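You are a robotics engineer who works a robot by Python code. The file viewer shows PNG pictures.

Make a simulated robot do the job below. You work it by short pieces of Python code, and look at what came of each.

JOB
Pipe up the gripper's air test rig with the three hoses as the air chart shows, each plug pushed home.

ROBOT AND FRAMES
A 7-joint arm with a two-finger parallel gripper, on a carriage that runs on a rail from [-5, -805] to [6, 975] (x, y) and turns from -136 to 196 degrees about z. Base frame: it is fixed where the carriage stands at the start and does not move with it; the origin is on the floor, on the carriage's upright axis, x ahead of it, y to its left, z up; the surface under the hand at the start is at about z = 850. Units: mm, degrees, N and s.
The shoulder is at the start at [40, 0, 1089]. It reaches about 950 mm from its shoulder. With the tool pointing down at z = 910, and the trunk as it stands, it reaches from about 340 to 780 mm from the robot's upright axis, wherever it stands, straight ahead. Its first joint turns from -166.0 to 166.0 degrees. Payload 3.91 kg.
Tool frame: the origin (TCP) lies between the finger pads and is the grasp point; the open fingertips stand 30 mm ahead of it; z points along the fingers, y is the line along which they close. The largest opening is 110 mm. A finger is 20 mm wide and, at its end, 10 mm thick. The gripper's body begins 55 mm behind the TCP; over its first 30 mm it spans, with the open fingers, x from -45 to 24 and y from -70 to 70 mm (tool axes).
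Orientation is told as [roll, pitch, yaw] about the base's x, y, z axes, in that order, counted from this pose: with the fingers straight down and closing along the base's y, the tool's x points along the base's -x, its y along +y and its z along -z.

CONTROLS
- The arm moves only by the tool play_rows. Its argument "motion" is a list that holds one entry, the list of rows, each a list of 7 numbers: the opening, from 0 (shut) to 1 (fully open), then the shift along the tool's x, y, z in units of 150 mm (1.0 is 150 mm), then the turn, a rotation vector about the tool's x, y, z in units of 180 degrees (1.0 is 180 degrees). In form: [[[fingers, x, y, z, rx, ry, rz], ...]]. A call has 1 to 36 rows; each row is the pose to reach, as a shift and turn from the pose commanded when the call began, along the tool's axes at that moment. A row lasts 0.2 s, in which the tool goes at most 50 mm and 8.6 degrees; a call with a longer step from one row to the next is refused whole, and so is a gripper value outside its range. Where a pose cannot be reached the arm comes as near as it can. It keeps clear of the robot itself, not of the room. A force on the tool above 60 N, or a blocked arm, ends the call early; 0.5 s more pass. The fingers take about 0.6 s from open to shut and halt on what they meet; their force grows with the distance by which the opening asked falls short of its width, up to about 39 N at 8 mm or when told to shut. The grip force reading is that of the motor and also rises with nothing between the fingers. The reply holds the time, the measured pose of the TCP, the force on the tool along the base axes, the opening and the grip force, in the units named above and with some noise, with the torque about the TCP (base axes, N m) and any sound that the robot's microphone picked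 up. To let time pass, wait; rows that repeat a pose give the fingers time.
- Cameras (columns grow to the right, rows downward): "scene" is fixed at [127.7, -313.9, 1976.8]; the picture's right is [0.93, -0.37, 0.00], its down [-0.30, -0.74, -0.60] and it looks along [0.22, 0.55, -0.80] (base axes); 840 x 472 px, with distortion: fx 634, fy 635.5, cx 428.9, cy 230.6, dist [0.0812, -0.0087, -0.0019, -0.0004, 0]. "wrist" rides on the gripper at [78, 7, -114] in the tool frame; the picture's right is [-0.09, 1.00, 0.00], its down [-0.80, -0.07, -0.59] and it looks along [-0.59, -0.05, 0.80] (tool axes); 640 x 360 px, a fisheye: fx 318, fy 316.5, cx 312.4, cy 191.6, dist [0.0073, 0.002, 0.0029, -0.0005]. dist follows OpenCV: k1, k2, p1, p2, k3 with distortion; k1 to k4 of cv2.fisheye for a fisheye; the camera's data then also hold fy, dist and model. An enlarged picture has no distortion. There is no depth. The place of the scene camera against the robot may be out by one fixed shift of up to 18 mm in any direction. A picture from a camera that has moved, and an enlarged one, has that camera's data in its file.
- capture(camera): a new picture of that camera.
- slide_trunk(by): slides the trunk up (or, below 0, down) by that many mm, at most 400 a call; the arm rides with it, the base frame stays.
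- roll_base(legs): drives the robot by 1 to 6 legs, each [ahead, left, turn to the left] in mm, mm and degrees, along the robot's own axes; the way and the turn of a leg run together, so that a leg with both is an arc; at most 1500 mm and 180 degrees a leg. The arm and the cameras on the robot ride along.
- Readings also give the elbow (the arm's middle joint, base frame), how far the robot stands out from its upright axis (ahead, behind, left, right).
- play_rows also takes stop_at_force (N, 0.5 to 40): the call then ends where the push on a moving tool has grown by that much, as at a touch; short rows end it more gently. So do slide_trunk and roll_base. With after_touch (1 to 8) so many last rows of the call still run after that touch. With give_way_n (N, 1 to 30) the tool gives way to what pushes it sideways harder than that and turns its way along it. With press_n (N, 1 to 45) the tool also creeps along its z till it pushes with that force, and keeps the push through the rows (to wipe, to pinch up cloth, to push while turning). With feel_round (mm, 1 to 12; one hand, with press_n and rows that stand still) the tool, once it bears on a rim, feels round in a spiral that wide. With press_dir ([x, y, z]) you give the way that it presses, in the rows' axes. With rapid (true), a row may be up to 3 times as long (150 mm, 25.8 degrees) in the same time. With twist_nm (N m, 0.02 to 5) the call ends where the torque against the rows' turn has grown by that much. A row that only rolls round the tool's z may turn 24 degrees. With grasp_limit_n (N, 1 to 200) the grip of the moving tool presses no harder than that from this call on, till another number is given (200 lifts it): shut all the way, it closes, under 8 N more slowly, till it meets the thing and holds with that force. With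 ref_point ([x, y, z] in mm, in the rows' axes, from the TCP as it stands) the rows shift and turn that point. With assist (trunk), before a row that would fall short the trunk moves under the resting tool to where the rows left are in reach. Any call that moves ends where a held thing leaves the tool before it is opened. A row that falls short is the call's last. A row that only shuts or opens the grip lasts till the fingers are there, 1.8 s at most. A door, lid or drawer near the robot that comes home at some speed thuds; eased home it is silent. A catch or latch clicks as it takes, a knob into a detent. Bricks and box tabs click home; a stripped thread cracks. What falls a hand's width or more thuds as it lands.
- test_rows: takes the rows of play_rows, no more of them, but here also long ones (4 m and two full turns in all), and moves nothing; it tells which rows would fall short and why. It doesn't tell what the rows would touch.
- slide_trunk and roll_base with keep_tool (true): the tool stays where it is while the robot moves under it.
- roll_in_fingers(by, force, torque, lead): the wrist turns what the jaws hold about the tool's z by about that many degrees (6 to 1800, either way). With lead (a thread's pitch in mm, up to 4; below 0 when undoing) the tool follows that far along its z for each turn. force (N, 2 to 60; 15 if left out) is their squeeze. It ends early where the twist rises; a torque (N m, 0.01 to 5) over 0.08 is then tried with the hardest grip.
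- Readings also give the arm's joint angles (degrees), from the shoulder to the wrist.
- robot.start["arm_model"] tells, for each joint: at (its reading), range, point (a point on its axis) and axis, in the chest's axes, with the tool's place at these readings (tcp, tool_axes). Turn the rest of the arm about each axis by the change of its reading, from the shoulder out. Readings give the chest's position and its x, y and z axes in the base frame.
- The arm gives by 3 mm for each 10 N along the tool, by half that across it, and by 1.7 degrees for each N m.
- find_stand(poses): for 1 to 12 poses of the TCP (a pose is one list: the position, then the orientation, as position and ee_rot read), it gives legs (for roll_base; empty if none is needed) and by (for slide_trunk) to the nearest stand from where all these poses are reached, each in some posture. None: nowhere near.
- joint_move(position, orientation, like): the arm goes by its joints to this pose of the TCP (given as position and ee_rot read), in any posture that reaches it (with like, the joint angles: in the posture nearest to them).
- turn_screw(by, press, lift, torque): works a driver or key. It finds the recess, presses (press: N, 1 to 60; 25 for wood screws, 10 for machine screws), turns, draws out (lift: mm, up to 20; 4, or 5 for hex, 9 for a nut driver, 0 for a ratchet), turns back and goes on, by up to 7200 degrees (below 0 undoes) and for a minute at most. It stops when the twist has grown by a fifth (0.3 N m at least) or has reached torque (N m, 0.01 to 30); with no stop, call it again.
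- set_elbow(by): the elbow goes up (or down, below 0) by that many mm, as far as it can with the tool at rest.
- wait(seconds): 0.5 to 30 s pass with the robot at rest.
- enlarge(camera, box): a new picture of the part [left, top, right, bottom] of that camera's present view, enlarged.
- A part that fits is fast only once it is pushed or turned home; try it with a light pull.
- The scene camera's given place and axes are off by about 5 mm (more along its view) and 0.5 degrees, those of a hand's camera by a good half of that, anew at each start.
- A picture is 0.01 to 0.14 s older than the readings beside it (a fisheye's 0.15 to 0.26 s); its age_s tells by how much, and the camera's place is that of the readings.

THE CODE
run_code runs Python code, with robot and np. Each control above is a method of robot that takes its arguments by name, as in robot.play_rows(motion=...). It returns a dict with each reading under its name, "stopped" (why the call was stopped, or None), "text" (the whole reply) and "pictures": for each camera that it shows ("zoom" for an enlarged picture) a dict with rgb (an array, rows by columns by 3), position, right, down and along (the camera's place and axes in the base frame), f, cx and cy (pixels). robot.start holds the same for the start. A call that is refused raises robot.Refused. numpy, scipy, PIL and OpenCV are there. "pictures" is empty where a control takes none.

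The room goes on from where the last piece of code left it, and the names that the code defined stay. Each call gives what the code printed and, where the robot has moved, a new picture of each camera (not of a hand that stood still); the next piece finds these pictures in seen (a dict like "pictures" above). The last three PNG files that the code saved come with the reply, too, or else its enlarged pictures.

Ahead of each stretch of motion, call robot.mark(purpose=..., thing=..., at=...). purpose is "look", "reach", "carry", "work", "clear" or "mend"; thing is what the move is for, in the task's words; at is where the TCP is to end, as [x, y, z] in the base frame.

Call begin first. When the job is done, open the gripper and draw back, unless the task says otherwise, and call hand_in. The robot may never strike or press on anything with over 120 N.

Request:
begin()

```text
The code runs in /workdir/runs/start0.
t: 0.0
position: [353.1, 342.8, 1192.0]
ee_rot: [0.0, -0.1, -0.1]
wrist_force: [0.6, -0.5, 0.2]
torque: [0.0, -0.03, 0.01]
finger_gap: 110.2
grasp_force: 0.1
joint angles: [-52.3, 10.6, -5.5, 94.8, 1.1, 74.6, 46.6]
elbow: [106.4, 81.5, 1457.6]
trunk travel left (down, up): [-534.0, 56.0]
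robot x, y, heading: [0.2, 3.0, 0.1]
stands out: [408.0, 209.0, 1185.0, 1016.0]
chest position: [-0.0, 0.7, 1090.0]
chest axes: [[1.0, 0.0, 0.0], [0.0, 1.0, 0.0], [0.0, 0.0, 1.0]]
at 0 s; pictures: scene, wrist
```

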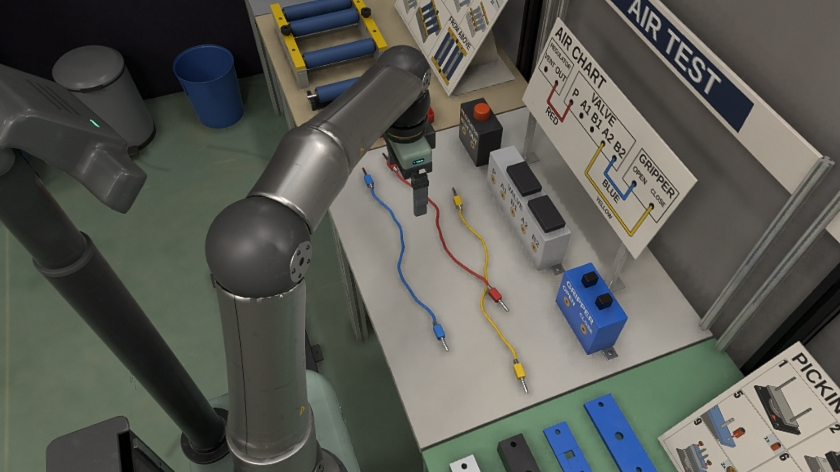

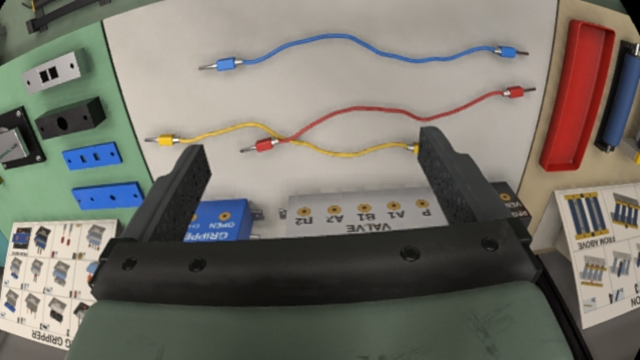

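```python
from PIL import Image
import cv2
def sv(p,n):
    Image.fromarray(p['rgb']).save(n)
print(robot.start.keys())
for k,v in robot.start['pictures'].items():
    print(k,{a:b for a,b in v.items() if a!='rgb'})
print(robot.start['arm_model'])
r=robot.enlarge(camera='scene',box=[500,20,720,260]); sv(r['pictures']['zoom'],'a.png'); print(r['text'])
r=robot.enlarge(camera='scene',box=[440,90,600,280]); sv(r['pictures']['zoom'],'b.png')
r=robot.enlarge(camera='scene',box=[500,240,660,400]); sv(r['pictures']['zoom'],'c.png')
print({a:b for a,b in r['pictures']['zoom'].items() if a!='rgb'})
```

```text
dict_keys(['stopped', 'text', 't', 'position', 'ee_rot', 'wrist_force', 'torque', 'finger_gap', 'grasp_force', 'joint angles', 'elbow', 'trunk travel left (down, up)', 'robot x, y, heading', 'stands out', 'chest position', 'chest axes', 'pictures', 'arm_model'])
scene {'position': array([ 127.7, -313.9, 1976.8]), 'right': array([ 0.9272, -0.3747,  0.    ]), 'down': array([-0.3003, -0.743 , -0.5982]), 'along': array([ 0.2241,  0.5546, -0.8014]), 'f': 634.0, 'cx': 428.9, 'cy': 230.6, 'fy': 635.5, 'dist': array([ 0.0812, -0.0087, -0.0019, -0.0004,  0.    ]), 'model': 'radial', 'age_s': 0.039}
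wrist {'position': array([ 274.9,  349.1, 1302.6]), 'right': array([8.600e-02, 9.963e-01, 9.000e-04]), 'down': array([ 0.8019, -0.0697,  0.5935]), 'along': array([ 0.5914, -0.0503, -0.8049]), 'f': 318.0, 'cx': 312.4, 'cy': 191.6, 'fy': 316.5, 'dist': array([ 0.0073,  0.002 ,  0.0029, -0.0005]), 'model': 'fisheye', 'age_s': 0.212}
{'at': [-52.32, 10.6, -5.53, 94.83, 1.06, 74.63, 46.6], 'range': [[-164.0, 164.0], [-84.0, 118.0], [-147.0, 147.0], [2.0, 147.0], [-164.0, 164.0], [-115.0, 115.0], [-172.0, 172.0]], 'point': [[40.0, 0.0, -160.0], [40.0, 0.0, 0.0], [52.8, 16.6, 112.1], [108.2, 82.3, 366.6], [190.9, 170.8, 372.5], [353.1, 342.3, 307.6], [353.0, 342.3, 237.6]], 'axis': [[0.0, 0.0, -1.0], [-0.7914, 0.6113, 0.0], [0.1124, 0.1455, 0.9829], [-0.7299, 0.6834, -0.0177], [0.6624, 0.7006, -0.2652], [-0.7266, 0.687, 0.0001], [-0.0002, 0.0, -1.0]], 'slides': [False, False, False, False, False, False, False], 'tcp': [353.0, 342.3, 102.6], 'tool_axes': [[-1.0, 0.0, 0.0002], [0.0, 1.0, 0.0], [-0.0002, 0.0, -1.0]]}
2.00 times; it has an f, cx and cy of its own
{'position': array([ 127.7, -313.9, 1976.8]), 'right': array([ 0.9272, -0.3747,  0.    ]), 'down': array([-0.3003, -0.743 , -0.5982]), 'along': array([ 0.2241,  0.5546, -0.8014]), 'f': 1895.0, 'cx': -27.7, 'cy': -28.2, 'age_s': 0.039}
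at 0 s; pictures: a.png, b.png, c.png
```

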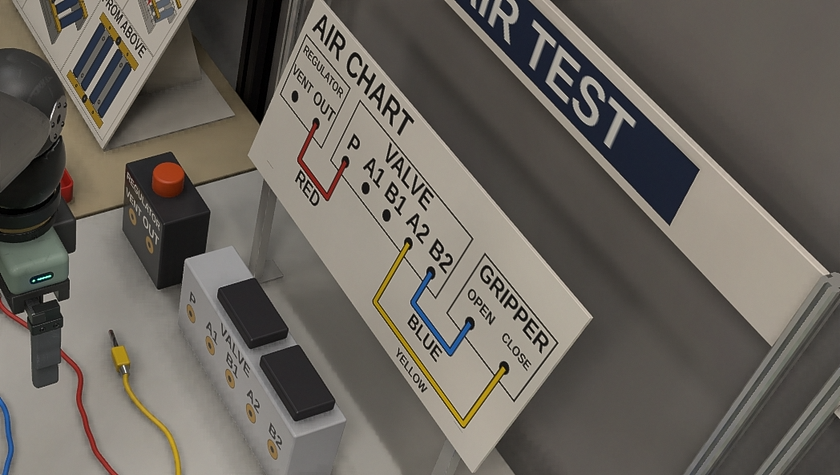

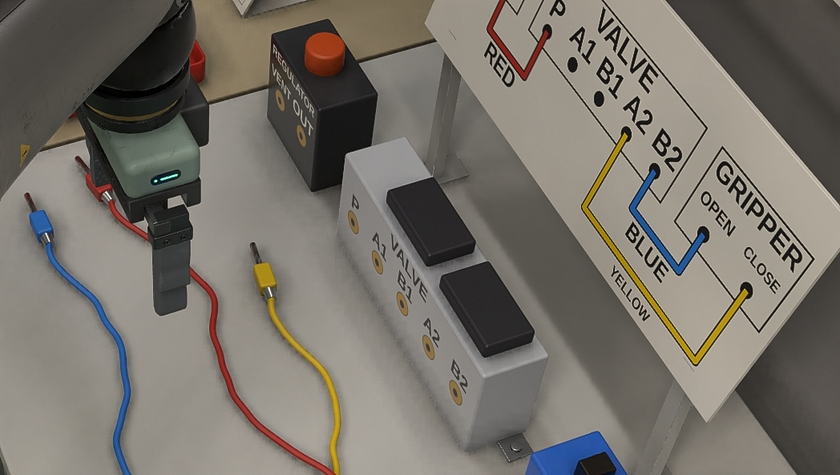

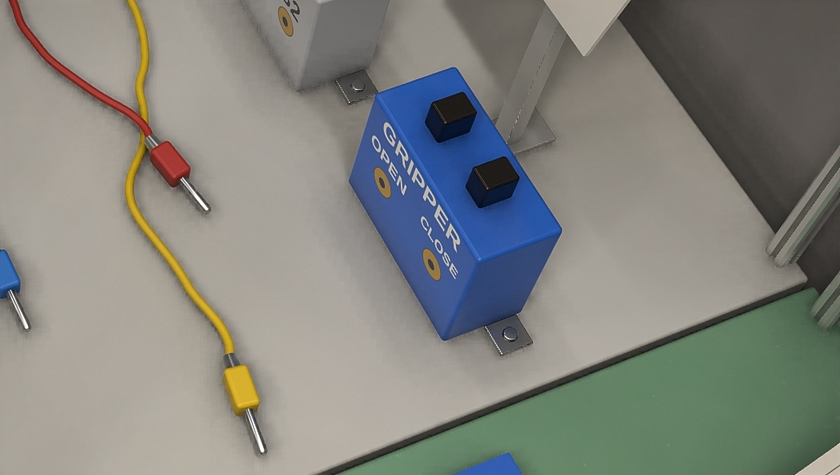

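```python
Z={}
def zoom(cam,box,n):
    r=robot.enlarge(camera=cam,box=box); p=r['pictures']['zoom']; Z[n]=p; sv(p,n+'.png'); return p
zoom('wrist',[130,10,330,170],'w1')
zoom('wrist',[360,20,560,180],'w2')
zoom('wrist',[170,150,550,260],'w3')
for n in Z: print(n,Z[n]['rgb'].shape,{a:b for a,b in Z[n].items() if a!='rgb'})
```

```text
w1 (640, 640, 3) {'position': array([ 274.9,  349.1, 1302.6]), 'right': array([8.600e-02, 9.963e-01, 9.000e-04]), 'down': array([ 0.8019, -0.0697,  0.5935]), 'along': array([ 0.5914, -0.0503, -0.8049]), 'f': 800.7, 'cx': 590.1, 'cy': 642.4, 'age_s': 0.212}
w2 (640, 640, 3) {'position': array([ 274.9,  349.1, 1302.6]), 'right': array([8.600e-02, 9.963e-01, 9.000e-04]), 'down': array([ 0.8019, -0.0697,  0.5935]), 'along': array([ 0.5914, -0.0503, -0.8049]), 'f': 658.6, 'cx': -99.6, 'cy': 589.5, 'age_s': 0.212}
w3 (640, 640, 3) {'position': array([ 274.9,  349.1, 1302.6]), 'right': array([8.600e-02, 9.963e-01, 9.000e-04]), 'down': array([ 0.8019, -0.0697,  0.5935]), 'along': array([ 0.5914, -0.0503, -0.8049]), 'f': 449.1, 'cx': 218.7, 'cy': 295.6, 'age_s': 0.212}
at 0 s; pictures: w1.png, w2.png, w3.png
```

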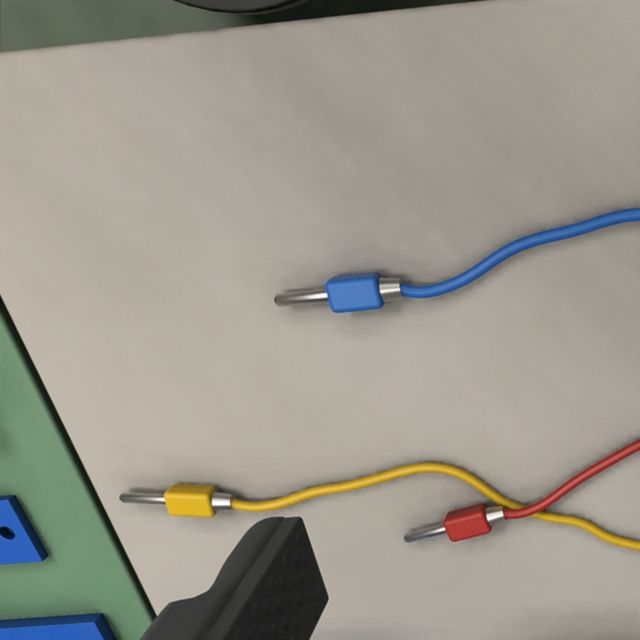

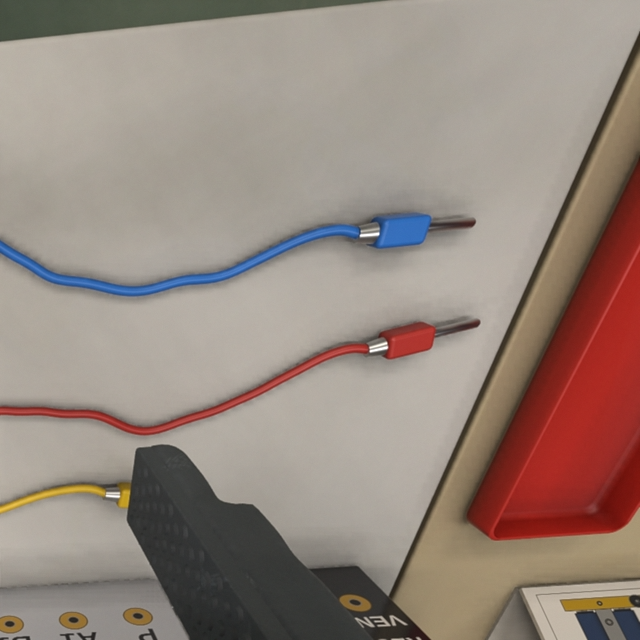

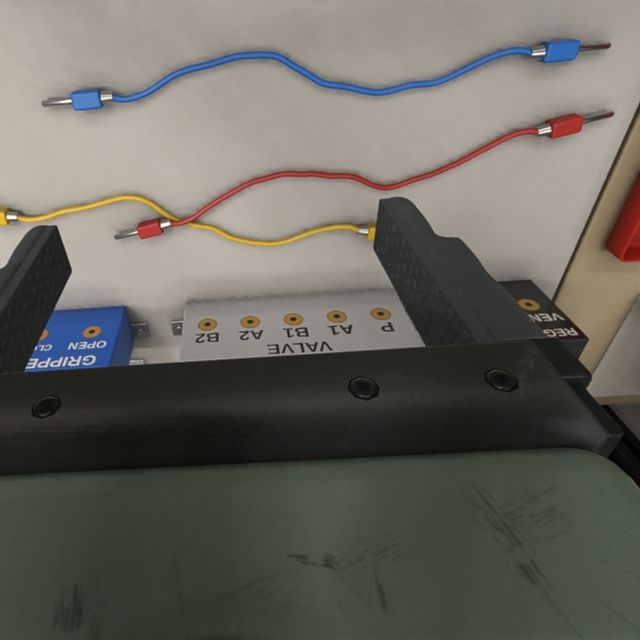

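```python
zoom('scene',[455,110,535,190],'s1')
zoom('scene',[475,170,565,270],'s2')
zoom('scene',[540,270,630,360],'s3')
for n in ['s1','s2','s3']: print(n,Z[n]['rgb'].shape,{a:b for a,b in Z[n].items() if a in('f','cx','cy')})
```

```text
s1 (475, 840, 3) {'f': 3786.3, 'cx': 26.3, 'cy': 715.5}
s2 (475, 840, 3) {'f': 3019.1, 'cx': -12.7, 'cy': 287.2}
s3 (475, 840, 3) {'f': 3364.0, 'cx': -403.0, 'cy': -207.9}
at 0 s; pictures: s1.png, s2.png, s3.png
```

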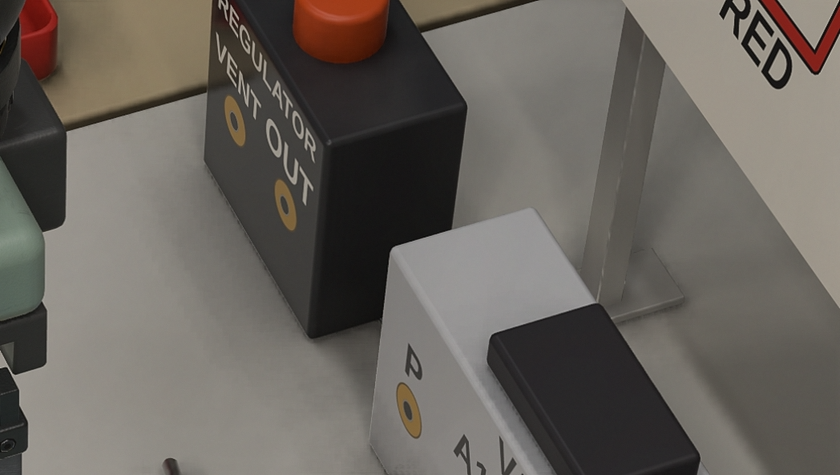

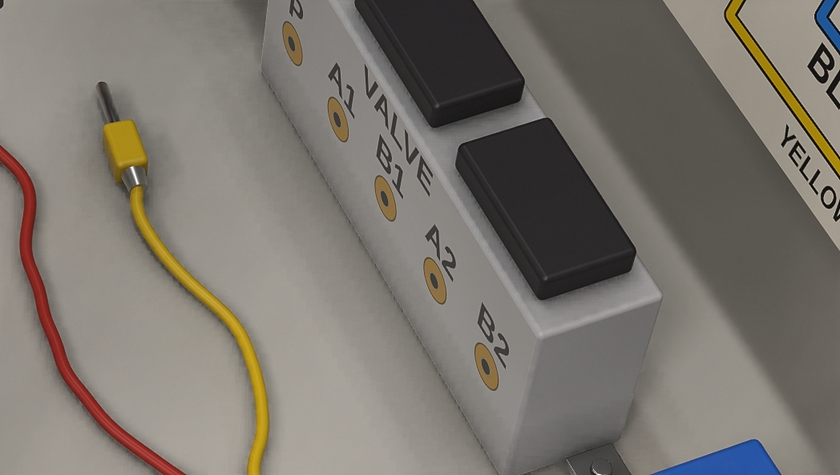

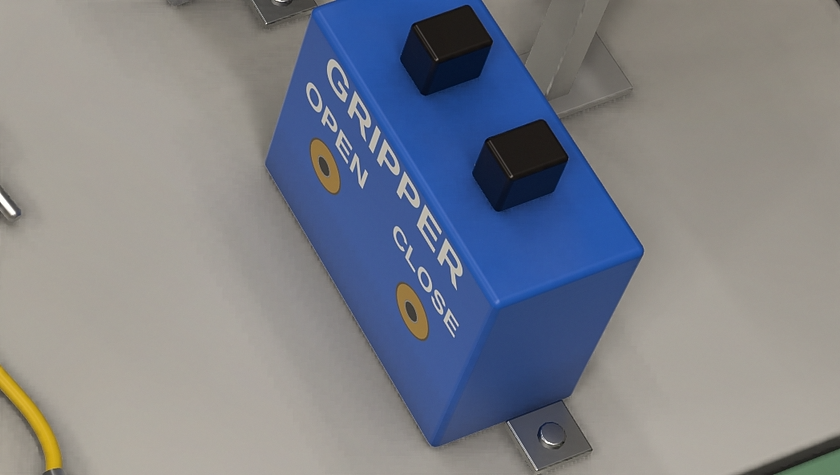

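```python
zoom('scene',[350,140,480,220],'s4')
zoom('scene',[410,270,550,400],'s5')
zoom('wrist',[280,180,440,240],'w4')
for n in ['s4','s5','w4']: print(n,Z[n]['rgb'].shape,{a:b for a,b in Z[n].items() if a in('f','cx','cy')})
```

```text
s4 (475, 840, 3) {'f': 3778.5, 'cx': 502.5, 'cy': 537.2}
s5 (475, 840, 3) {'f': 2330.7, 'cx': 232.6, 'cy': -144.4}
w4 (640, 640, 3) {'f': 1206.8, 'cx': 124.4, 'cy': 245.2}
at 0 s; pictures: s4.png, s5.png, w4.png
```

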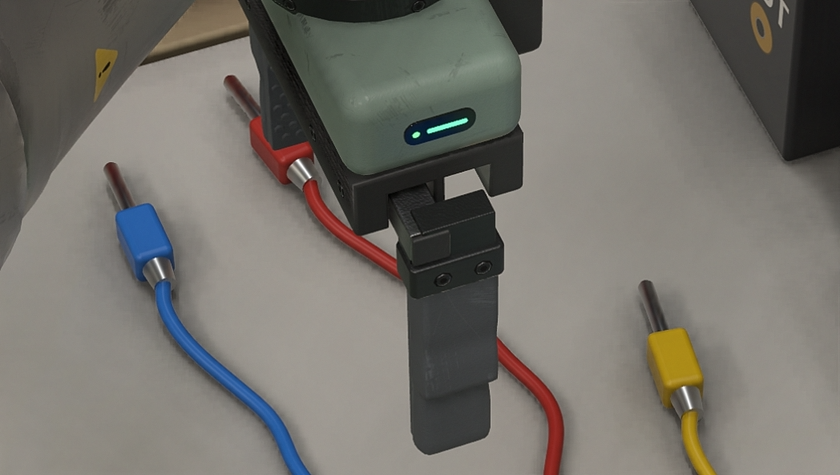

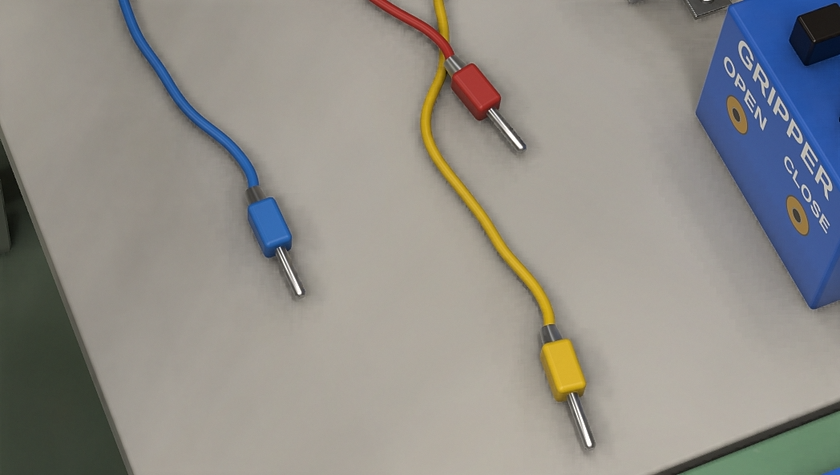

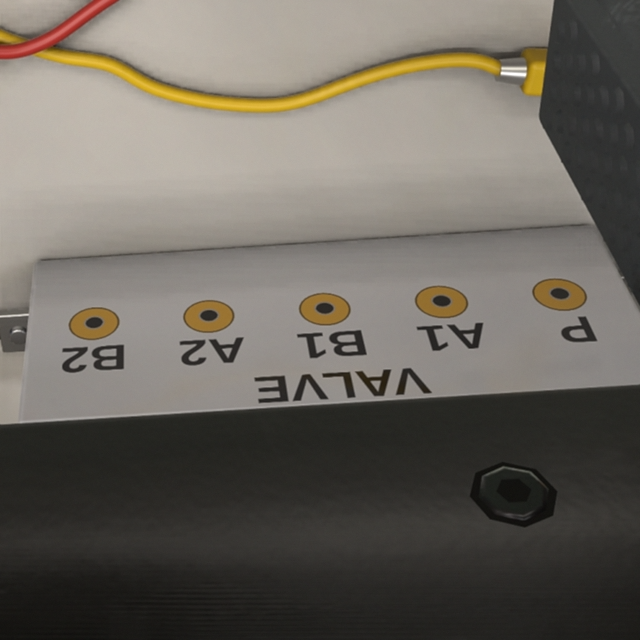

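```python
np.set_printoptions(precision=2,suppress=True,linewidth=150)
def ray(p,u,v):
    if p.get('model')=='fisheye':
        K=np.array([[p['f'],0,p['cx']],[0,p['fy'],p['cy']],[0,0,1]])
        x,y=cv2.fisheye.undistortPoints(np.array([[[u,v]]],float),K,np.array(p['dist']))[0,0]
    elif p.get('model')=='radial':
        K=np.array([[p['f'],0,p['cx']],[0,p['fy'],p['cy']],[0,0,1]])
        x,y=cv2.undistortPoints(np.array([[[u,v]]],float),K,np.array(p['dist']))[0,0]
    else:
        x=(u-p['cx'])/p['f']; y=(v-p['cy'])/p['f']
    d=p['along']+x*p['right']+y*p['down']
    return np.array(p['position'],float),d/np.linalg.norm(d)
def onz(p,u,v,z):
    o,d=ray(p,u,v); return o+d*(z-o[2])/d[2]
def tri(rs):
    A=np.zeros((3,3));b=np.zeros(3)
    for o,d in rs:
        M=np.eye(3)-np.outer(d,d);A+=M;b+=M@o
    x=np.linalg.solve(A,b)
    return x,np.array([(np.eye(3)-np.outer(d,d))@(x-o) for o,d in rs])
prs={'P':(('s2',292,43),('w4',559,294)),'A1':(('s2',338,119),('w4',441,301)),'B1':(('s2',385,198),('w4',324,308)),'A2':(('s2',434.5,281),('w4',208,315)),'B2':(('s2',486,366),('w4',93.5,322)),
'OPEN':(('s3',324.5,166),('w3',92,331)),'VENT':(('s1',234.5,121),('w2',355,602)),
'bluetipR':(('s5',301,294),('w1',276,299)),'yeltipR':(('s5',591,446),('w1',120,497)),'redtipR':(('s5',524,150),('w1',405,539)),
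'bluetipL':(('s4',109,165),('w2',475,221)),'redtipL':(('s4',228,77),('w2',479,321)),
'blueR':(('s5',269.5,226),('w1',355,293)),'yelR':(('s5',563,369),('w1',190,500)),'redR':(('s5',476,91),('w1',467,523)),'blueL':(('s4',144,242),('w2',402,231)),
'yelLfer':(('s4',689,411),('w4',500,68))}
for k,(a,b) in prs.items():
    x,e=tri([ray(Z[a[0]],*a[1:]),ray(Z[b[0]],*b[1:])]); print(k,x,e[0],'| z858',onz(Z[a[0]],*a[1:],858),onz(Z[b[0]],*b[1:],858))
```

```text
P [614.67 508.37 900.43] [-1.18 -1.21 -1.46] | z858 [635.78 543.21 858.  ] [647.86 523.21 858.  ]
A1 [614.12 458.09 900.59] [-1.31 -1.11 -1.39] | z858 [635.39 490.84 858.  ] [647.32 468.   858.  ]
B1 [613.11 407.77 901.21] [-1.37 -0.99 -1.28] | z858 [634.63 438.69 858.  ] [646.82 412.79 858.  ]
A2 [612.63 357.61 901.06] [-1.32 -0.83 -1.12] | z858 [633.93 386.07 858.  ] [646.35 357.57 858.  ]
B2 [612.14 307.78 901.26] [-1.39 -0.78 -1.08] | z858 [633.57 334.25 858.  ] [645.94 302.59 858.  ]
OPEN [611.57 170.37 899.85] [-1.25 -0.53 -0.8 ] | z858 [632.05 190.12 858.  ] [644.44 151.61 858.  ]
VENT [620.02 679.68 893.57] [-0.41 -1.35 -1.43] | z858 [637.28 715.05 858.  ] [648.28 705.71 858.  ]
bluetipR [364.41 178.34 862.72] [-0.75  0.01 -0.16] | z858 [366.2  180.48 858.  ] [364.57 176.58 858.  ]
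yeltipR [467.22  47.61 860.5 ] [-0.83 -0.1  -0.29] | z858 [468.89  48.61 858.  ] [467.35  45.99 858.  ]
redtipR [511.24 212.8  859.8 ] [-1.07 -0.26 -0.49] | z858 [513.1  214.14 858.  ] [510.86 212.14 858.  ]
bluetipL [353.39 651.39 902.09] [-1.7   0.24 -0.15] | z858 [364.46 690.89 858.  ] [360.11 684.81 858.  ]
redtipL [419.28 706.92 867.39] [-2.32 -1.29 -1.81] | z858 [424.57 718.55 858.  ] [419.42 711.81 858.  ]
blueR [364.37 220.4  864.33] [-0.4   0.01 -0.08] | z858 [366.14 223.48 858.  ] [365.24 218.57 858.  ]
yelR [472.52  89.59 861.49] [-0.95 -0.14 -0.34] | z858 [474.66  91.12 858.  ] [472.97  87.61 858.  ]
redR [501.68 254.41 863.62] [-1.19 -0.29 -0.55] | z858 [504.95 257.86 858.  ] [503.09 253.03 858.  ]
blueL [359.43 631.7  875.84] [-1.06  0.09 -0.15] | z858 [364.29 647.06 858.  ] [361.82 643.5  858.  ]
yelLfer [524.13 483.48 863.28] [-1.93 -0.94 -1.37] | z858 [528.44 489.2  858.  ] [524.39 483.72 858.  ]
at 0 s; pictures: none, as the robot has not moved
```

```python
from scipy.spatial.transform import Rotation as Ro, Slerp
from scipy.optimize import least_squares
R0=np.diag([-1.,1,-1])
def RR(e): return Ro.from_euler('xyz',e,degrees=True).as_matrix()@R0
def EE(R): return Ro.from_matrix(R@R0.T).as_euler('xyz',degrees=True)
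def onx(p,u,v,x):
    o,d=ray(p,u,v); return o+d*(x-o[0])/d[0]
print('OUT',onx(Z['s1'],285,205,617),'VENT',onx(Z['s1'],234.5,121,617.5),'CLOSE',onx(Z['s3'],412,311,612))
print('reg top',onx(Z['s1'],328,143,617),'bot',onx(Z['s1'],311,338,617))
print('valve top',onx(Z['s1'],393,249,616),onx(Z['s2'],540,338,613),'bot',onx(Z['s2'],262,72,616))
print('grip top',onx(Z['s3'],497,307,612),'bot',onx(Z['s3'],433,446,612))
poses=[[524,492,883,0,-25,85],[588,358,922,0,-25,0],[500,264,883,0,-25,-77],[590,508,922,0,-25,0],[419,660,883,0,-25,90],[592,630,922,0,-25,0],[473,100,883,0,-25,-97],[587,100,922,0,-25,0],[361,633,883,0,-25,90],[364,230,883,0,-25,-90]]
print(robot.find_stand(poses=poses)['text'])
AM=robot.start['arm_model']
def fk(q):
    R=np.eye(3);t=np.zeros(3);pts=[]
    for i in range(7):
        a=np.array(AM['axis'][i]);a=a/np.linalg.norm(a);p=np.array(AM['point'][i])
        pts.append(R@p+t)
        Ri=Ro.from_rotvec(a*np.radians(q[i]-AM['at'][i])).as_matrix()
        t=t+R@(p-Ri@p);R=R@Ri
    return R@np.array(AM['tcp'])+t,R@np.array(AM['tool_axes']).T,pts
def ik(P,R,chest,q0):
    def f(q):
        p,r,_=fk(q); return np.r_[p+chest-P,300*Ro.from_matrix(r@R.T).as_rotvec(),0.02*(q-q0)*np.array([.3,1,3,1,1,1,.2])]
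    rg=np.array(AM['range']); s=least_squares(f,q0,bounds=(rg[:,0],rg[:,1])); return s.x,np.linalg.norm(s.fun[:6])
for by in (130,180,250):
    print(by)
    for p in poses:
        q,e=ik(np.array(p[:3]),RR(p[3:]),np.array([0,by,1090]),np.array(AM['at'])); print(p,q.round(0),round(e,1))
```

```text
OUT [617.   624.86 901.42] VENT [617.5  675.1  901.44] CLOSE [612.   106.37 901.27]
reg top [617.   593.9  963.75] bot [617.   593.65 855.77]
valve top [616.   534.76 964.16] [613.   277.14 963.9 ] bot [616.   535.   853.62]
grip top [612.    73.17 962.1 ] bot [612.    73.71 854.92]
legs: [[1.4, 231.7, 0.0]]
by: 0.0
130
[524, 492, 883, 0, -25, 85] [-31.  46.  -2.  96.  45.  31. -92.] 0.0
[588, 358, 922, 0, -25, 0] [-33.  38.  -9. 104. -20.  17.  45.] 0.0
[500, 264, 883, 0, -25, -77] [-33.  40.  -8. 109. -30.  41. 128.] 0.0
[590, 508, 922, 0, -25, 0] [-44.  48.  -8.  85. -20.  30.  56.] 0.0
[419, 660, 883, 0, -25, 90] [-50.  49.  -1.  88.  38.  28. -72.] 0.0
[592, 630, 922, 0, -25, 0] [-50.  60.  -7.  58. -17.  46.  58.] 0.0
[473, 100, 883, 0, -25, -97] [-14.  36.  -8. 118. -33.  37. 133.] 0.0
[587, 100, 922, 0, -25, 0] [  3.  32.  -1. 115.  14.   8. -17.] 0.0
[361, 633, 883, 0, -25, 90] [-53.  43.  -0. 102.  46.  21. -79.] 0.0
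[364, 230, 883, 0, -25, -90] [-37.  31.  -8. 131. -32.  35. 148.] 0.0
180
[524, 492, 883, 0, -25, 85] [ -27.   43.   -2.  101.   48.   31. -100.] 0.0
[588, 358, 922, 0, -25, 0] [-28.  36.  -9. 108. -17.  13.  38.] 0.0
[500, 264, 883, 0, -25, -77] [-27.  38.  -8. 113. -34.  38. 127.] 0.0
[590, 508, 922, 0, -25, 0] [-41.  44.  -8.  92. -21.  25.  54.] 0.0
[419, 660, 883, 0, -25, 90] [-47.  45.  -1.  97.  44.  26. -82.] 0.0
[592, 630, 922, 0, -25, 0] [-48.  54.  -7.  71. -18.  39.  58.] 0.0
[473, 100, 883, 0, -25, -97] [ -8.  36.  -8. 118. -36.  35. 130.] 0.0
[587, 100, 922, 0, -25, 0] [ 10.  33.   1. 114.  24.   9. -33.] 0.0
[361, 633, 883, 0, -25, 90] [-49.  40.  -1. 110.  56.  20. -93.] 0.0
[364, 230, 883, 0, -25, -90] [-30.  29.  -8. 135. -38.  32. 148.] 0.0
250
[524, 492, 883, 0, -25, 85] [ -20.   41.   -2.  107.   51.   32. -110.] 0.0
[588, 358, 922, 0, -25, 0] [-20.  34.  -8. 113.  -8.  10.  22.] 0.0
[500, 264, 883, 0, -25, -77] [-20.  37.  -8. 117. -39.  33. 124.] 0.0
[590, 508, 922, 0, -25, 0] [-36.  40.  -9. 101. -21.  19.  48.] 0.0
[419, 660, 883, 0, -25, 90] [-41.  41.  -1. 108.  54.  24. -98.] 0.0
[592, 630, 922, 0, -25, 0] [-44.  48.  -8.  84. -20.  31.  56.] 0.0
[473, 100, 883, 0, -25, -97] [  1.  36.  -9. 118. -40.  32. 124.] 0.0
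[587, 100, 922, 0, -25, 0] [ 18.  35.   0. 110.  34.  13. -50.] 0.0
[361, 633, 883, 0, -25, 90] [ -45.   35.   -2.  120.   70.   21. -113.] 0.0
[364, 230, 883, 0, -25, -90] [-19.  28.  -8. 139. -49.  28. 148.] 0.0
at 0 s; pictures: scene, wrist
```

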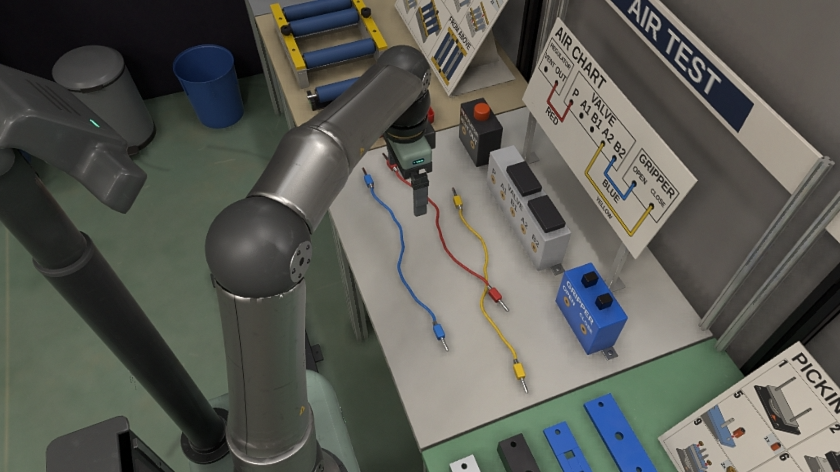

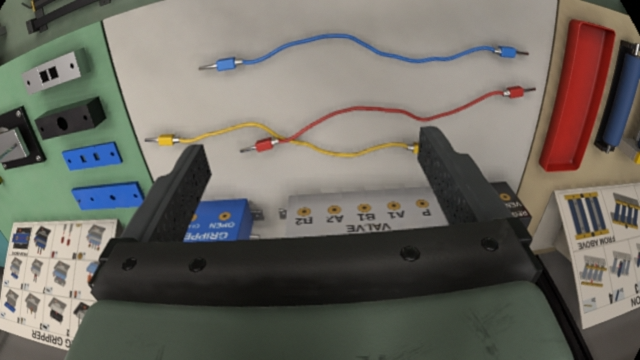

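```python
from scipy.interpolate import PchipInterpolator
S={'last':robot.start,'g':1.0}
LOG=[]
def upd(r,show=True):
    S['last']=r; LOG.append(r)
    if show: print('t',r['t'],'pos',r['position'],'rot',r['ee_rot'],'F',r['wrist_force'],'T',r['torque'],'gap',r['finger_gap'],'gf',r['grasp_force'],'stop',r['stopped'],'q',r['joint angles'], {k:v for k,v in r.items() if k not in robot.start})
    return r
def cur(): r=S['last']; return np.array(r['position'],float),RR(r['ee_rot'])
def mkrows(wps,v=34,w=7.5,gs=None,nmin=2,hold=0):
    P0,Rc=cur()
    X=[np.zeros(6)]
    for P,R in wps:
        X.append(np.r_[Rc.T@(np.array(P,float)-P0),np.degrees(Ro.from_matrix(Rc.T@R).as_rotvec())])
    Rs=Ro.from_matrix([np.eye(3)]+[Rc.T@R for P,R in wps])
    X=np.array(X)
    d=[max(np.linalg.norm(X[i+1,:3]-X[i,:3])/v,np.degrees((Rs[i].inv()*Rs[i+1]).magnitude())/w,0.02) for i in range(len(wps))]
    s=np.r_[0,np.cumsum(d)]
    fp=PchipInterpolator(s,X[:,:3]@Rc.T) ; sl=Slerp(s,Rs)
    G=[S['g']]+(list(gs) if gs is not None else [S['g']]*len(wps))
    n=max(nmin,int(np.ceil(s[-1]))+2)
    while True:
        wt=np.minimum(1,np.minimum(np.arange(1,n+1),np.arange(n,0,-1))/2.6-0.0)
        u=np.clip(np.cumsum(wt)/wt.sum()*s[-1],0,s[-1])
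        pp=fp(u)@Rc; rr=sl(u)
        st=np.linalg.norm(np.diff(np.vstack([[0,0,0],pp]),axis=0),axis=1).max()
        ra=max([np.degrees(rr[0].magnitude())]+[np.degrees((rr[i].inv()*rr[i+1]).magnitude()) for i in range(n-1)])
        if st<47 and ra<8.2: break
        n+=1
    rows=[[float(np.interp(ui,s,G))]+list(map(float,p/150))+list(map(float,np.degrees(r.as_rotvec())/180)) for ui,p,r in zip(u,pp,rr)]
    rows+= [rows[-1]]*hold
    return rows
def go(wps,v=34,w=7.5,gs=None,nmin=2,hold=0,**kw):
    rows=mkrows(wps,v,w,gs,nmin,hold)
    r=robot.play_rows(motion=[rows],**kw); S['g']=rows[-1][0]
    return upd(r)
TILT=20
def RY(yaw,t=TILT): return RR([0,-t,yaw])
robot.mark(purpose='reach',thing='yellow hose, left plug',at=[353,500,1192])
r=upd(robot.roll_base(legs=[[1,155,0]])); print(r['text'])
zoom('wrist',[170,170,440,250],'w5')
zoom('wrist',[270,20,470,180],'w6')
```

```text
t 1.6 pos [352.8, 498.1, 1192.4] rot [0.0, -0.1, 0.0] F [0.1, 0.0, 0.0] T [-0.02, 0.04, 0.05] gap 110.2 gf 0.0 stop None q [-52.3, 10.6, -5.5, 94.8, 1.1, 74.6, 46.6] {}
t: 1.6
position: [352.8, 498.1, 1192.4]
ee_rot: [0.0, -0.1, 0.0]
wrist_force: [0.1, 0.0, 0.0]
torque: [-0.02, 0.04, 0.05]
finger_gap: 110.2
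grasp_force: 0.0
joint angles: [-52.3, 10.6, -5.5, 94.8, 1.1, 74.6, 46.6]
elbow: [107.9, 236.8, 1454.4]
trunk travel left (down, up): [-534.0, 56.0]
robot x, y, heading: [1.7, 155.1, -0.0]
stands out: [408.0, 209.0, 1030.0, 1172.0]
chest position: [0.6, 154.9, 1089.5]
chest axes: [[1.0, 0.0016, 0.0], [-0.0016, 1.0, -0.0001], [0.0, 0.0001, 1.0]]
at 2 s; pictures: scene, wrist, w5.png, w6.png
```

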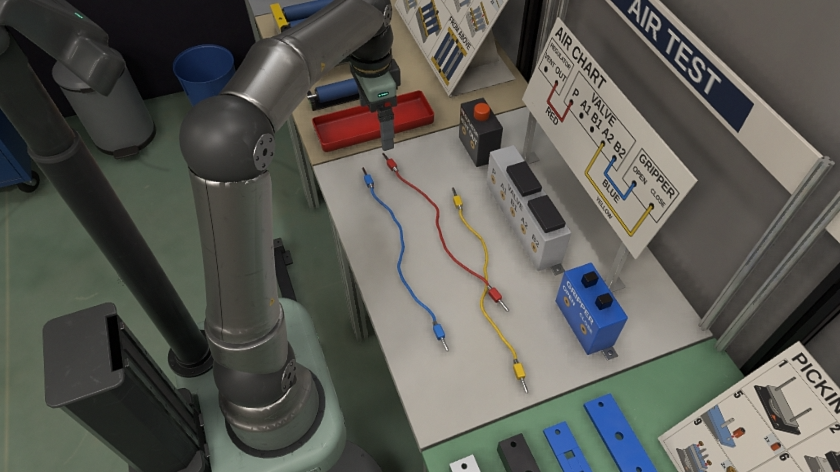

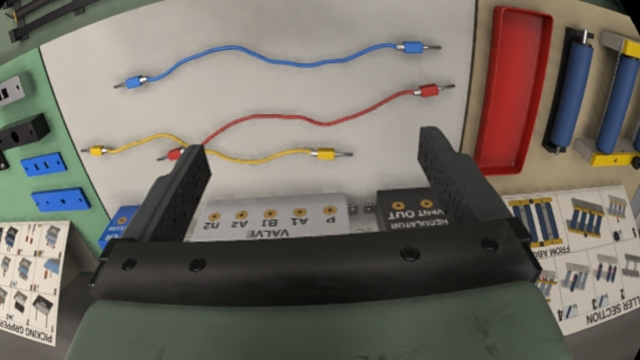

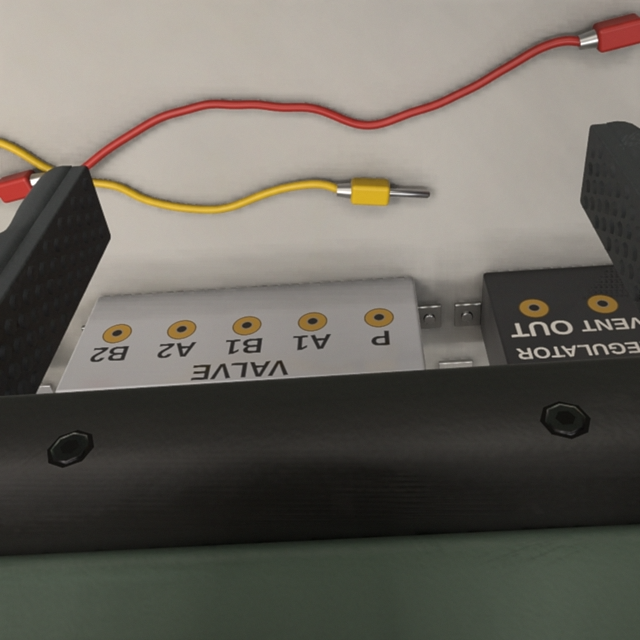

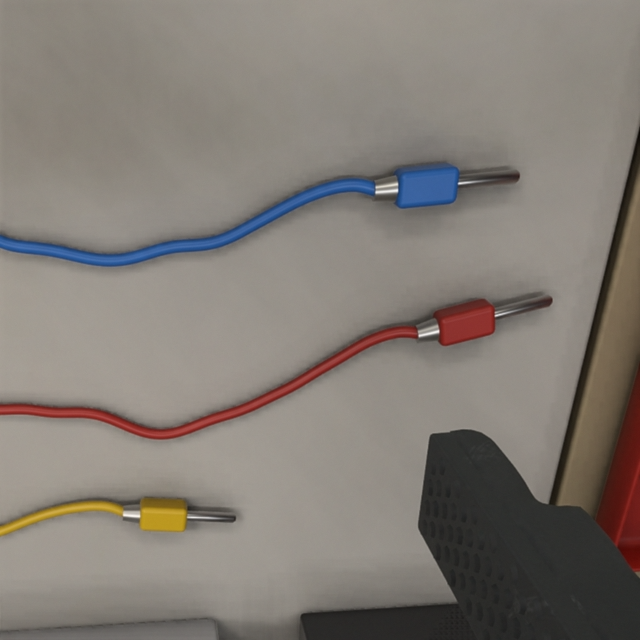

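```python
for k,a,b in [('P',('w4',559,294),('w5',378.5,317)),('A1',('w4',441,301),('w5',312.5,321.5)),('A2',('w4',208,315),('w5',181.5,329)),('B2',('w4',93.5,322),('w5',117,332.5)),('VENT',('w2',355,602),('w5',601.5,304)),('bl',('w2',402,231),('w6',428,186)),('rl',('w2',408,340),('w6',466,321)),('yf',('w4',500,68),('w6',123,514))]:
    x,e=tri([ray(Z[a[0]],*a[1:]),ray(Z[b[0]],*b[1:])]); print(k,x,e[0])
for z in (858,862):
  a=onz(Z['w6'],123,514,z);b=onz(Z['w6'],163.5,515,z);c=onz(Z['w6'],236,515.5,z)
  print(a,b,c,np.degrees(np.arctan2(*(c-a)[[1,0]])))
zoom('wrist',[295,125,360,185],'w7')
```

```text
P [611.51 506.01 902.33] [ 0.49 -0.    0.41]
A1 [611.88 456.47 901.66] [0.66 0.   0.56]
A2 [611.31 356.76 901.09] [0.57 0.   0.47]
B2 [610.8  307.05 901.01] [ 0.44 -0.    0.37]
VENT [610.31 668.6  905.04] [0.89 0.01 0.76]
bl [361.83 641.26 861.5 ] [0.66 0.   0.13]
rl [427.66 668.9  860.48] [0.64 0.   0.22]
yf [523.52 482.58 862.55] [1.28 0.02 0.72]
[527.78 482.31 858.  ] [530.56 506.45 858.  ] [534.67 549.77 858.  ] 84.16644081452431
[525.51 482.52 862.  ] [528.27 506.45 862.  ] [532.34 549.38 862.  ] 84.16644081452439
at 2 s; pictures: w7.png
```

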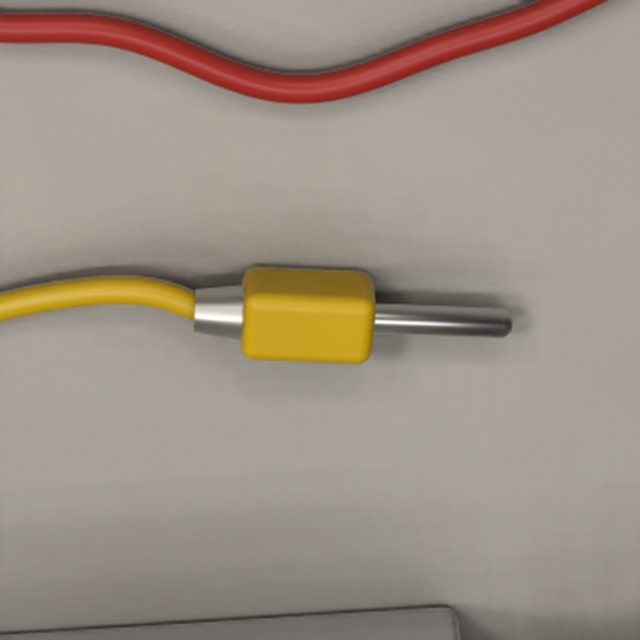

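```python
C=np.array([528,506,860.]);R=RY(84.2)
G=C-25*R[:,2]
robot.mark(purpose='reach',thing='yellow hose, left plug',at=list(G))
pre=G-50*R[:,2]
wp=[(G-130*R[:,2]+[-25,10,0],RY(72,18)),(pre,R)]
print(robot.test_rows(motion=[mkrows(wp,gs=[.45,.42])])['text'])
go(wp,gs=[.45,.42])
zoom('wrist',[230,60,390,220],'w8')
```

```text
every row is in reach
t 5.2 pos [527.0, 482.3, 929.6] rot [0.1, -20.0, 84.2] F [-0.2, -0.4, 0.2] T [-0.04, -0.01, 0.01] gap 46.2 gf 0.1 stop None q [-17.6, 40.0, 14.1, 97.7, 14.0, 32.8, -67.5] {"joints allow a turn about the tool's z of": [270.0, -160.0]}
at 5 s; pictures: scene, wrist, w8.png
```

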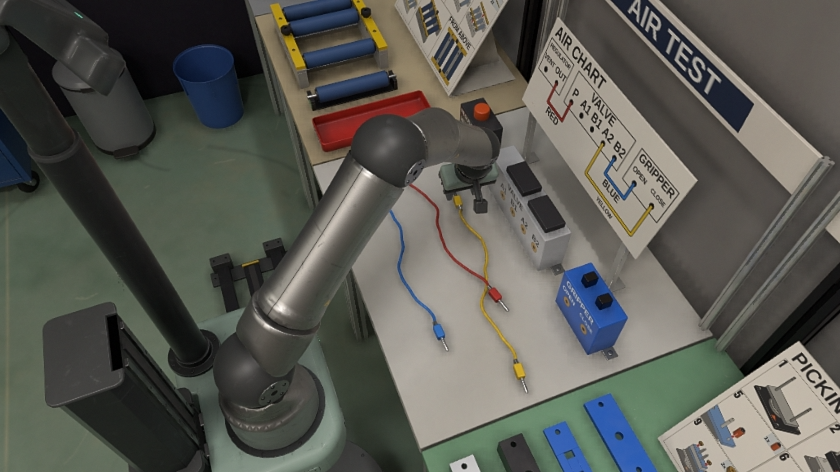

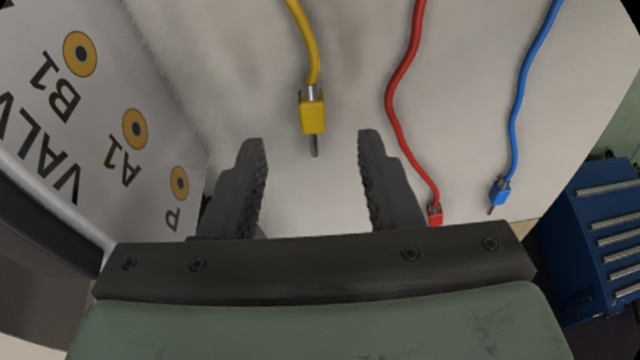

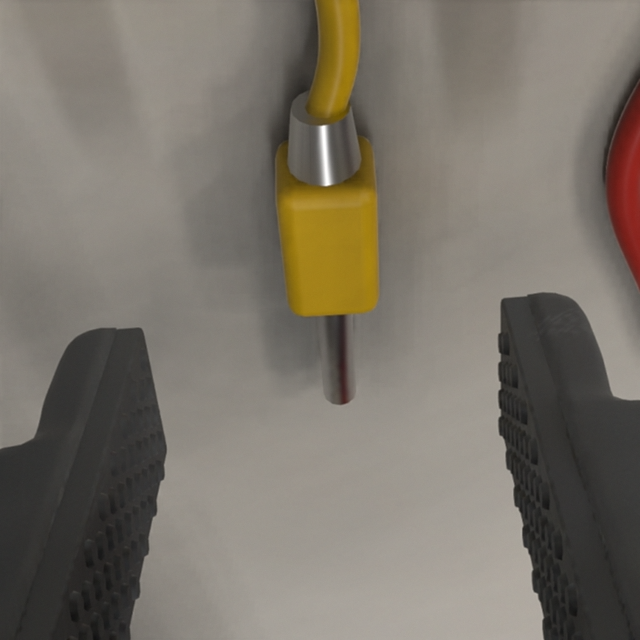

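```python
zoom('wrist',[40,20,200,210],'w9')
zoom('wrist',[50,20,115,85],'w10')
zoom('wrist',[110,100,210,210],'w11')
from scipy import ndimage as ndi
def rings(p,minA=60):
    im=p['rgb'];hsv=cv2.cvtColor(im,cv2.COLOR_RGB2HSV)
    m=((hsv[...,0]>12)&(hsv[...,0]<24)&(hsv[...,1]>95)&(hsv[...,2]>60)).astype(np.uint8)
    cs,h=cv2.findContours(m,cv2.RETR_CCOMP,cv2.CHAIN_APPROX_NONE);out=[]
    if h is None: return out
    for i,c in enumerate(cs):
        if h[0][i][3]==-1 and cv2.contourArea(c)>minA:
            ch=[cs[j] for j in range(len(cs)) if h[0][j][3]==i and len(cs[j])>=6]
            if ch:
                k=max(ch,key=cv2.contourArea);e=cv2.fitEllipse(c);e2=cv2.fitEllipse(k)
                out.append((np.round(e2[0],1),np.round(e2[1],1),np.round(e[0],1),np.round(e[1],1)))
    return sorted(out,key=lambda a:a[0][0])
for n in ['w2','w3','w4','w5','w9','w10','w11']:
    print(n); [print('  ',x) for x in rings(Z[n])]
def mount(p,r):
    P=np.array(r['position']);R=RR(r['ee_rot']);return R.T@(p['position']-P),R.T@np.array([p['right'],p['down'],p['along']]).T
np.set_printoptions(precision=4)
print(mount(Z['w4'],robot.start),mount(Z['w8'],S['last']))
np.set_printoptions(precision=2)
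```

```text
w2
   (array([  9.2, 623.5]), array([ 5.5, 11.2]), array([ 10.2, 624. ]), array([16.7, 23.7]))
   (array([ 73. , 619.5]), array([ 5.5, 10.9]), array([ 73., 620.]), array([16. , 27.4]))
   (array([137.4, 615.5]), array([ 5.4, 12. ]), array([137.4, 616.1]), array([15.8, 28.3]))
   (array([354.4, 602.1]), array([ 5.7, 14. ]), array([355. , 602.5]), array([16., 33.]))
   (array([599.3, 602.7]), array([2.5, 3.5]), array([596.8, 603.2]), array([12.3, 94.1]))
w3
   (array([ 91.3, 331.4]), array([3.2, 5.1]), array([ 91.5, 331.5]), array([ 8.2, 15.9]))
   (array([206.9, 323.9]), array([3.9, 5.5]), array([207.1, 324.3]), array([10.7, 17.2]))
   (array([249.8, 321.4]), array([3.3, 6.2]), array([249.7, 321.6]), array([11.1, 17.1]))
   (array([292.8, 318.6]), array([3.3, 6.2]), array([292.8, 319. ]), array([10.5, 17.7]))
   (array([336.1, 315.9]), array([3.9, 5.5]), array([336.3, 316.2]), array([10.5, 18.2]))
   (array([380.2, 313.1]), array([4.1, 5.9]), array([380.1, 313.5]), array([10.6, 18.5]))
   (array([528.5, 304. ]), array([3.8, 7.5]), array([528.6, 304.3]), array([11. , 22.8]))
w4
   (array([ 93.6, 322.2]), array([13.6, 20.8]), array([ 93.6, 323.2]), array([30.6, 48.8]))
   (array([208.5, 315. ]), array([13.9, 20.9]), array([208.4, 316. ]), array([30.6, 49.2]))
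   (array([324.3, 307.7]), array([13.4, 21.4]), array([324.3, 308.8]), array([30.7, 49.6]))
   (array([441.3, 300.5]), array([13.3, 21.8]), array([441.1, 301.5]), array([30.6, 51.1]))
   (array([559.3, 293.3]), array([13. , 22.5]), array([559.1, 294.1]), array([29.8, 52.9]))
w5
   (array([116.8, 332.6]), array([ 6.2, 11.6]), array([116.7, 333.2]), array([15.9, 28.6]))
   (array([181.2, 328.7]), array([ 5.7, 12.3]), array([181.2, 329.2]), array([16.5, 28. ]))
   (array([246.3, 324.7]), array([ 6.3, 12. ]), array([246.4, 325.4]), array([16.7, 27.8]))
   (array([312. , 320.7]), array([ 6.7, 12.5]), array([312.1, 321.4]), array([17.1, 27.9]))
   (array([378.6, 316.7]), array([ 7.2, 12. ]), array([378.5, 317.3]), array([17.3, 27.7]))
   (array([533.7, 307.1]), array([ 6.3, 12.5]), array([533.5, 307.8]), array([18.6, 30.7]))
   (array([602.5, 303.2]), array([ 6.5, 13.3]), array([602.2, 303.6]), array([18.3, 31.4]))
w9
   (array([240.4, 186.5]), array([41.4, 81.6]), array([231. , 183.5]), array([101.3, 199.9]))
   (array([466.7, 424.2]), array([28.2, 45.1]), array([462.2, 423.2]), array([ 66.1, 107.4]))
   (array([592.2, 556.3]), array([19.3, 33. ]), array([589.7, 556.2]), array([42.5, 77.1]))
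w10
   (array([355.8, 359.9]), array([ 79.6, 157.5]), array([337.7, 354.1]), array([198.3, 388.4]))
w11
   (array([201. , 192.6]), array([61.6, 99.5]), array([190.8, 191.1]), array([150.8, 243.8]))
   (array([480.9, 487. ]), array([41. , 72.4]), array([475.2, 487. ]), array([ 95.6, 169.7]))
(array([  78.0177,    6.1635, -110.7363]), array([[-0.0843, -0.8031, -0.5901],
       [ 0.9964, -0.0683, -0.0493],
       [-0.0008, -0.5921,  0.8059]])) (array([  78.5536,    5.8721, -112.6512]), array([[-0.0881, -0.8009, -0.5923],
       [ 0.9961, -0.0702, -0.0531],
       [ 0.0009, -0.5947,  0.804 ]]))
at 5 s; pictures: w9.png, w10.png, w11.png
```

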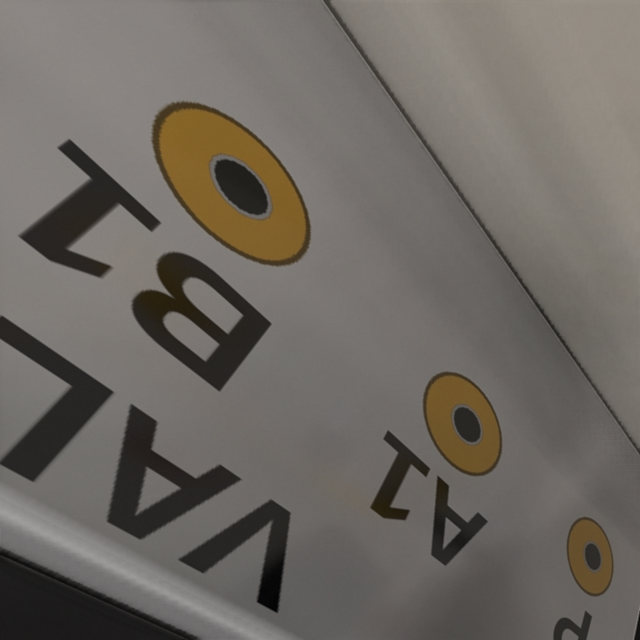

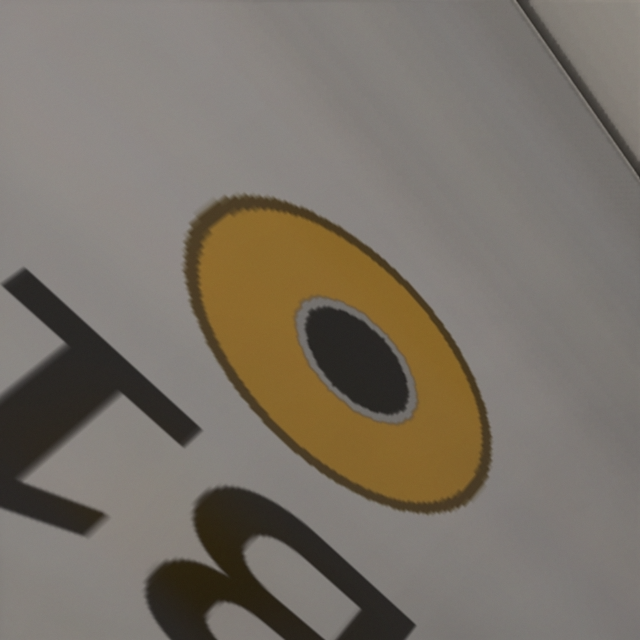

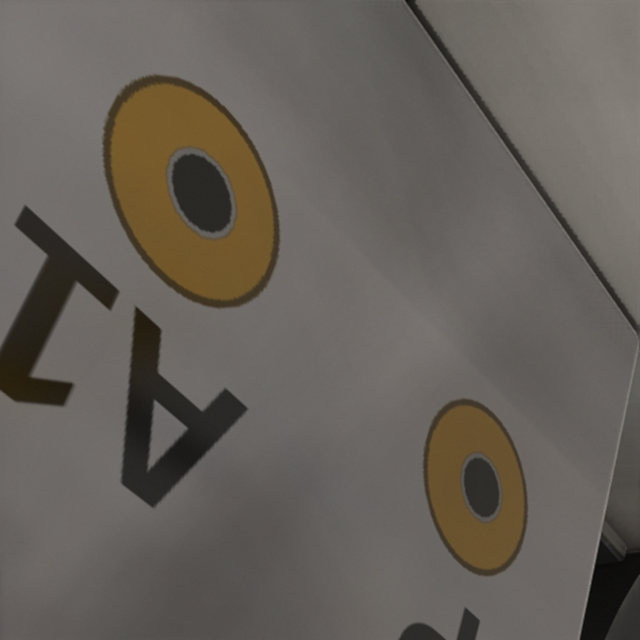

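```python
print(mount(Z['w5'],LOG[0])[0])
for i in range(3):
    r=robot.capture(camera='wrist'); print(r.keys(), r['pictures']['wrist']['position'], r['pictures']['wrist']['along']*100)
print(Z['w8']['position'],Z['w9']['position'],seen['wrist']['position'],LOG[-1]['pictures'].get('wrist',{}).get('position'))
OBS=[] # (port, pic, u, v)
def addobs(n,names,idx=None):
    rs=rings(Z[n])
    if idx is not None: rs=[rs[i] for i in idx]
    assert len(rs)==len(names),(rs,names)
    for nm,r in zip(names,rs):
        c=r[0]+(r[0]-r[2])*0.19   # remove perspective bias
        if r[1][1]<15: c=(r[0]+r[2])/2-[0,0.2]
        OBS.append((nm,n,c[0],c[1]))
addobs('w4',['B2','A2','B1','A1','P']);addobs('w5',['B2','A2','B1','A1','P','OUT','VENT']);addobs('w2',['VENT'],[3]);addobs('w10',['B1']);addobs('w11',['A1','P'])
for nm in ['P','A1','B1']:
    print(nm,tri([ray(Z[n],u,v) for k,n,u,v in OBS if k==nm]))
```

```text
[  76.81    8.   -111.43]
dict_keys(['stopped', 'text', 'taken', 'pictures']) [ 510.   371.1 1008.6] [ 13.55  82.21 -55.3 ]
dict_keys(['stopped', 'text', 'taken', 'pictures']) [ 510.   371.1 1008.6] [ 13.55  82.21 -55.3 ]
dict_keys(['stopped', 'text', 'taken', 'pictures']) [ 510.   371.1 1008.6] [ 13.55  82.21 -55.3 ]
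[ 510.   371.1 1008.6] [ 510.   371.1 1008.6] [ 510.   371.1 1008.6] None
P (array([614.31, 506.59, 898.91]), array([[ 0.89, -0.85,  0.41],
       [-0.42,  0.53, -0.35],
       [-0.47,  0.31, -0.06]]))
A1 (array([613.81, 456.34, 899.  ]), array([[ 0.83, -0.94,  0.44],
       [-0.42,  0.48, -0.41],
       [-0.41,  0.46, -0.03]]))
B1 (array([612.96, 406.17, 899.51]), array([[ 0.74, -0.87,  0.49],
       [-0.45,  0.21, -0.43],
       [-0.29,  0.66, -0.06]]))
at 5 s; pictures: none, as the robot has not moved
```

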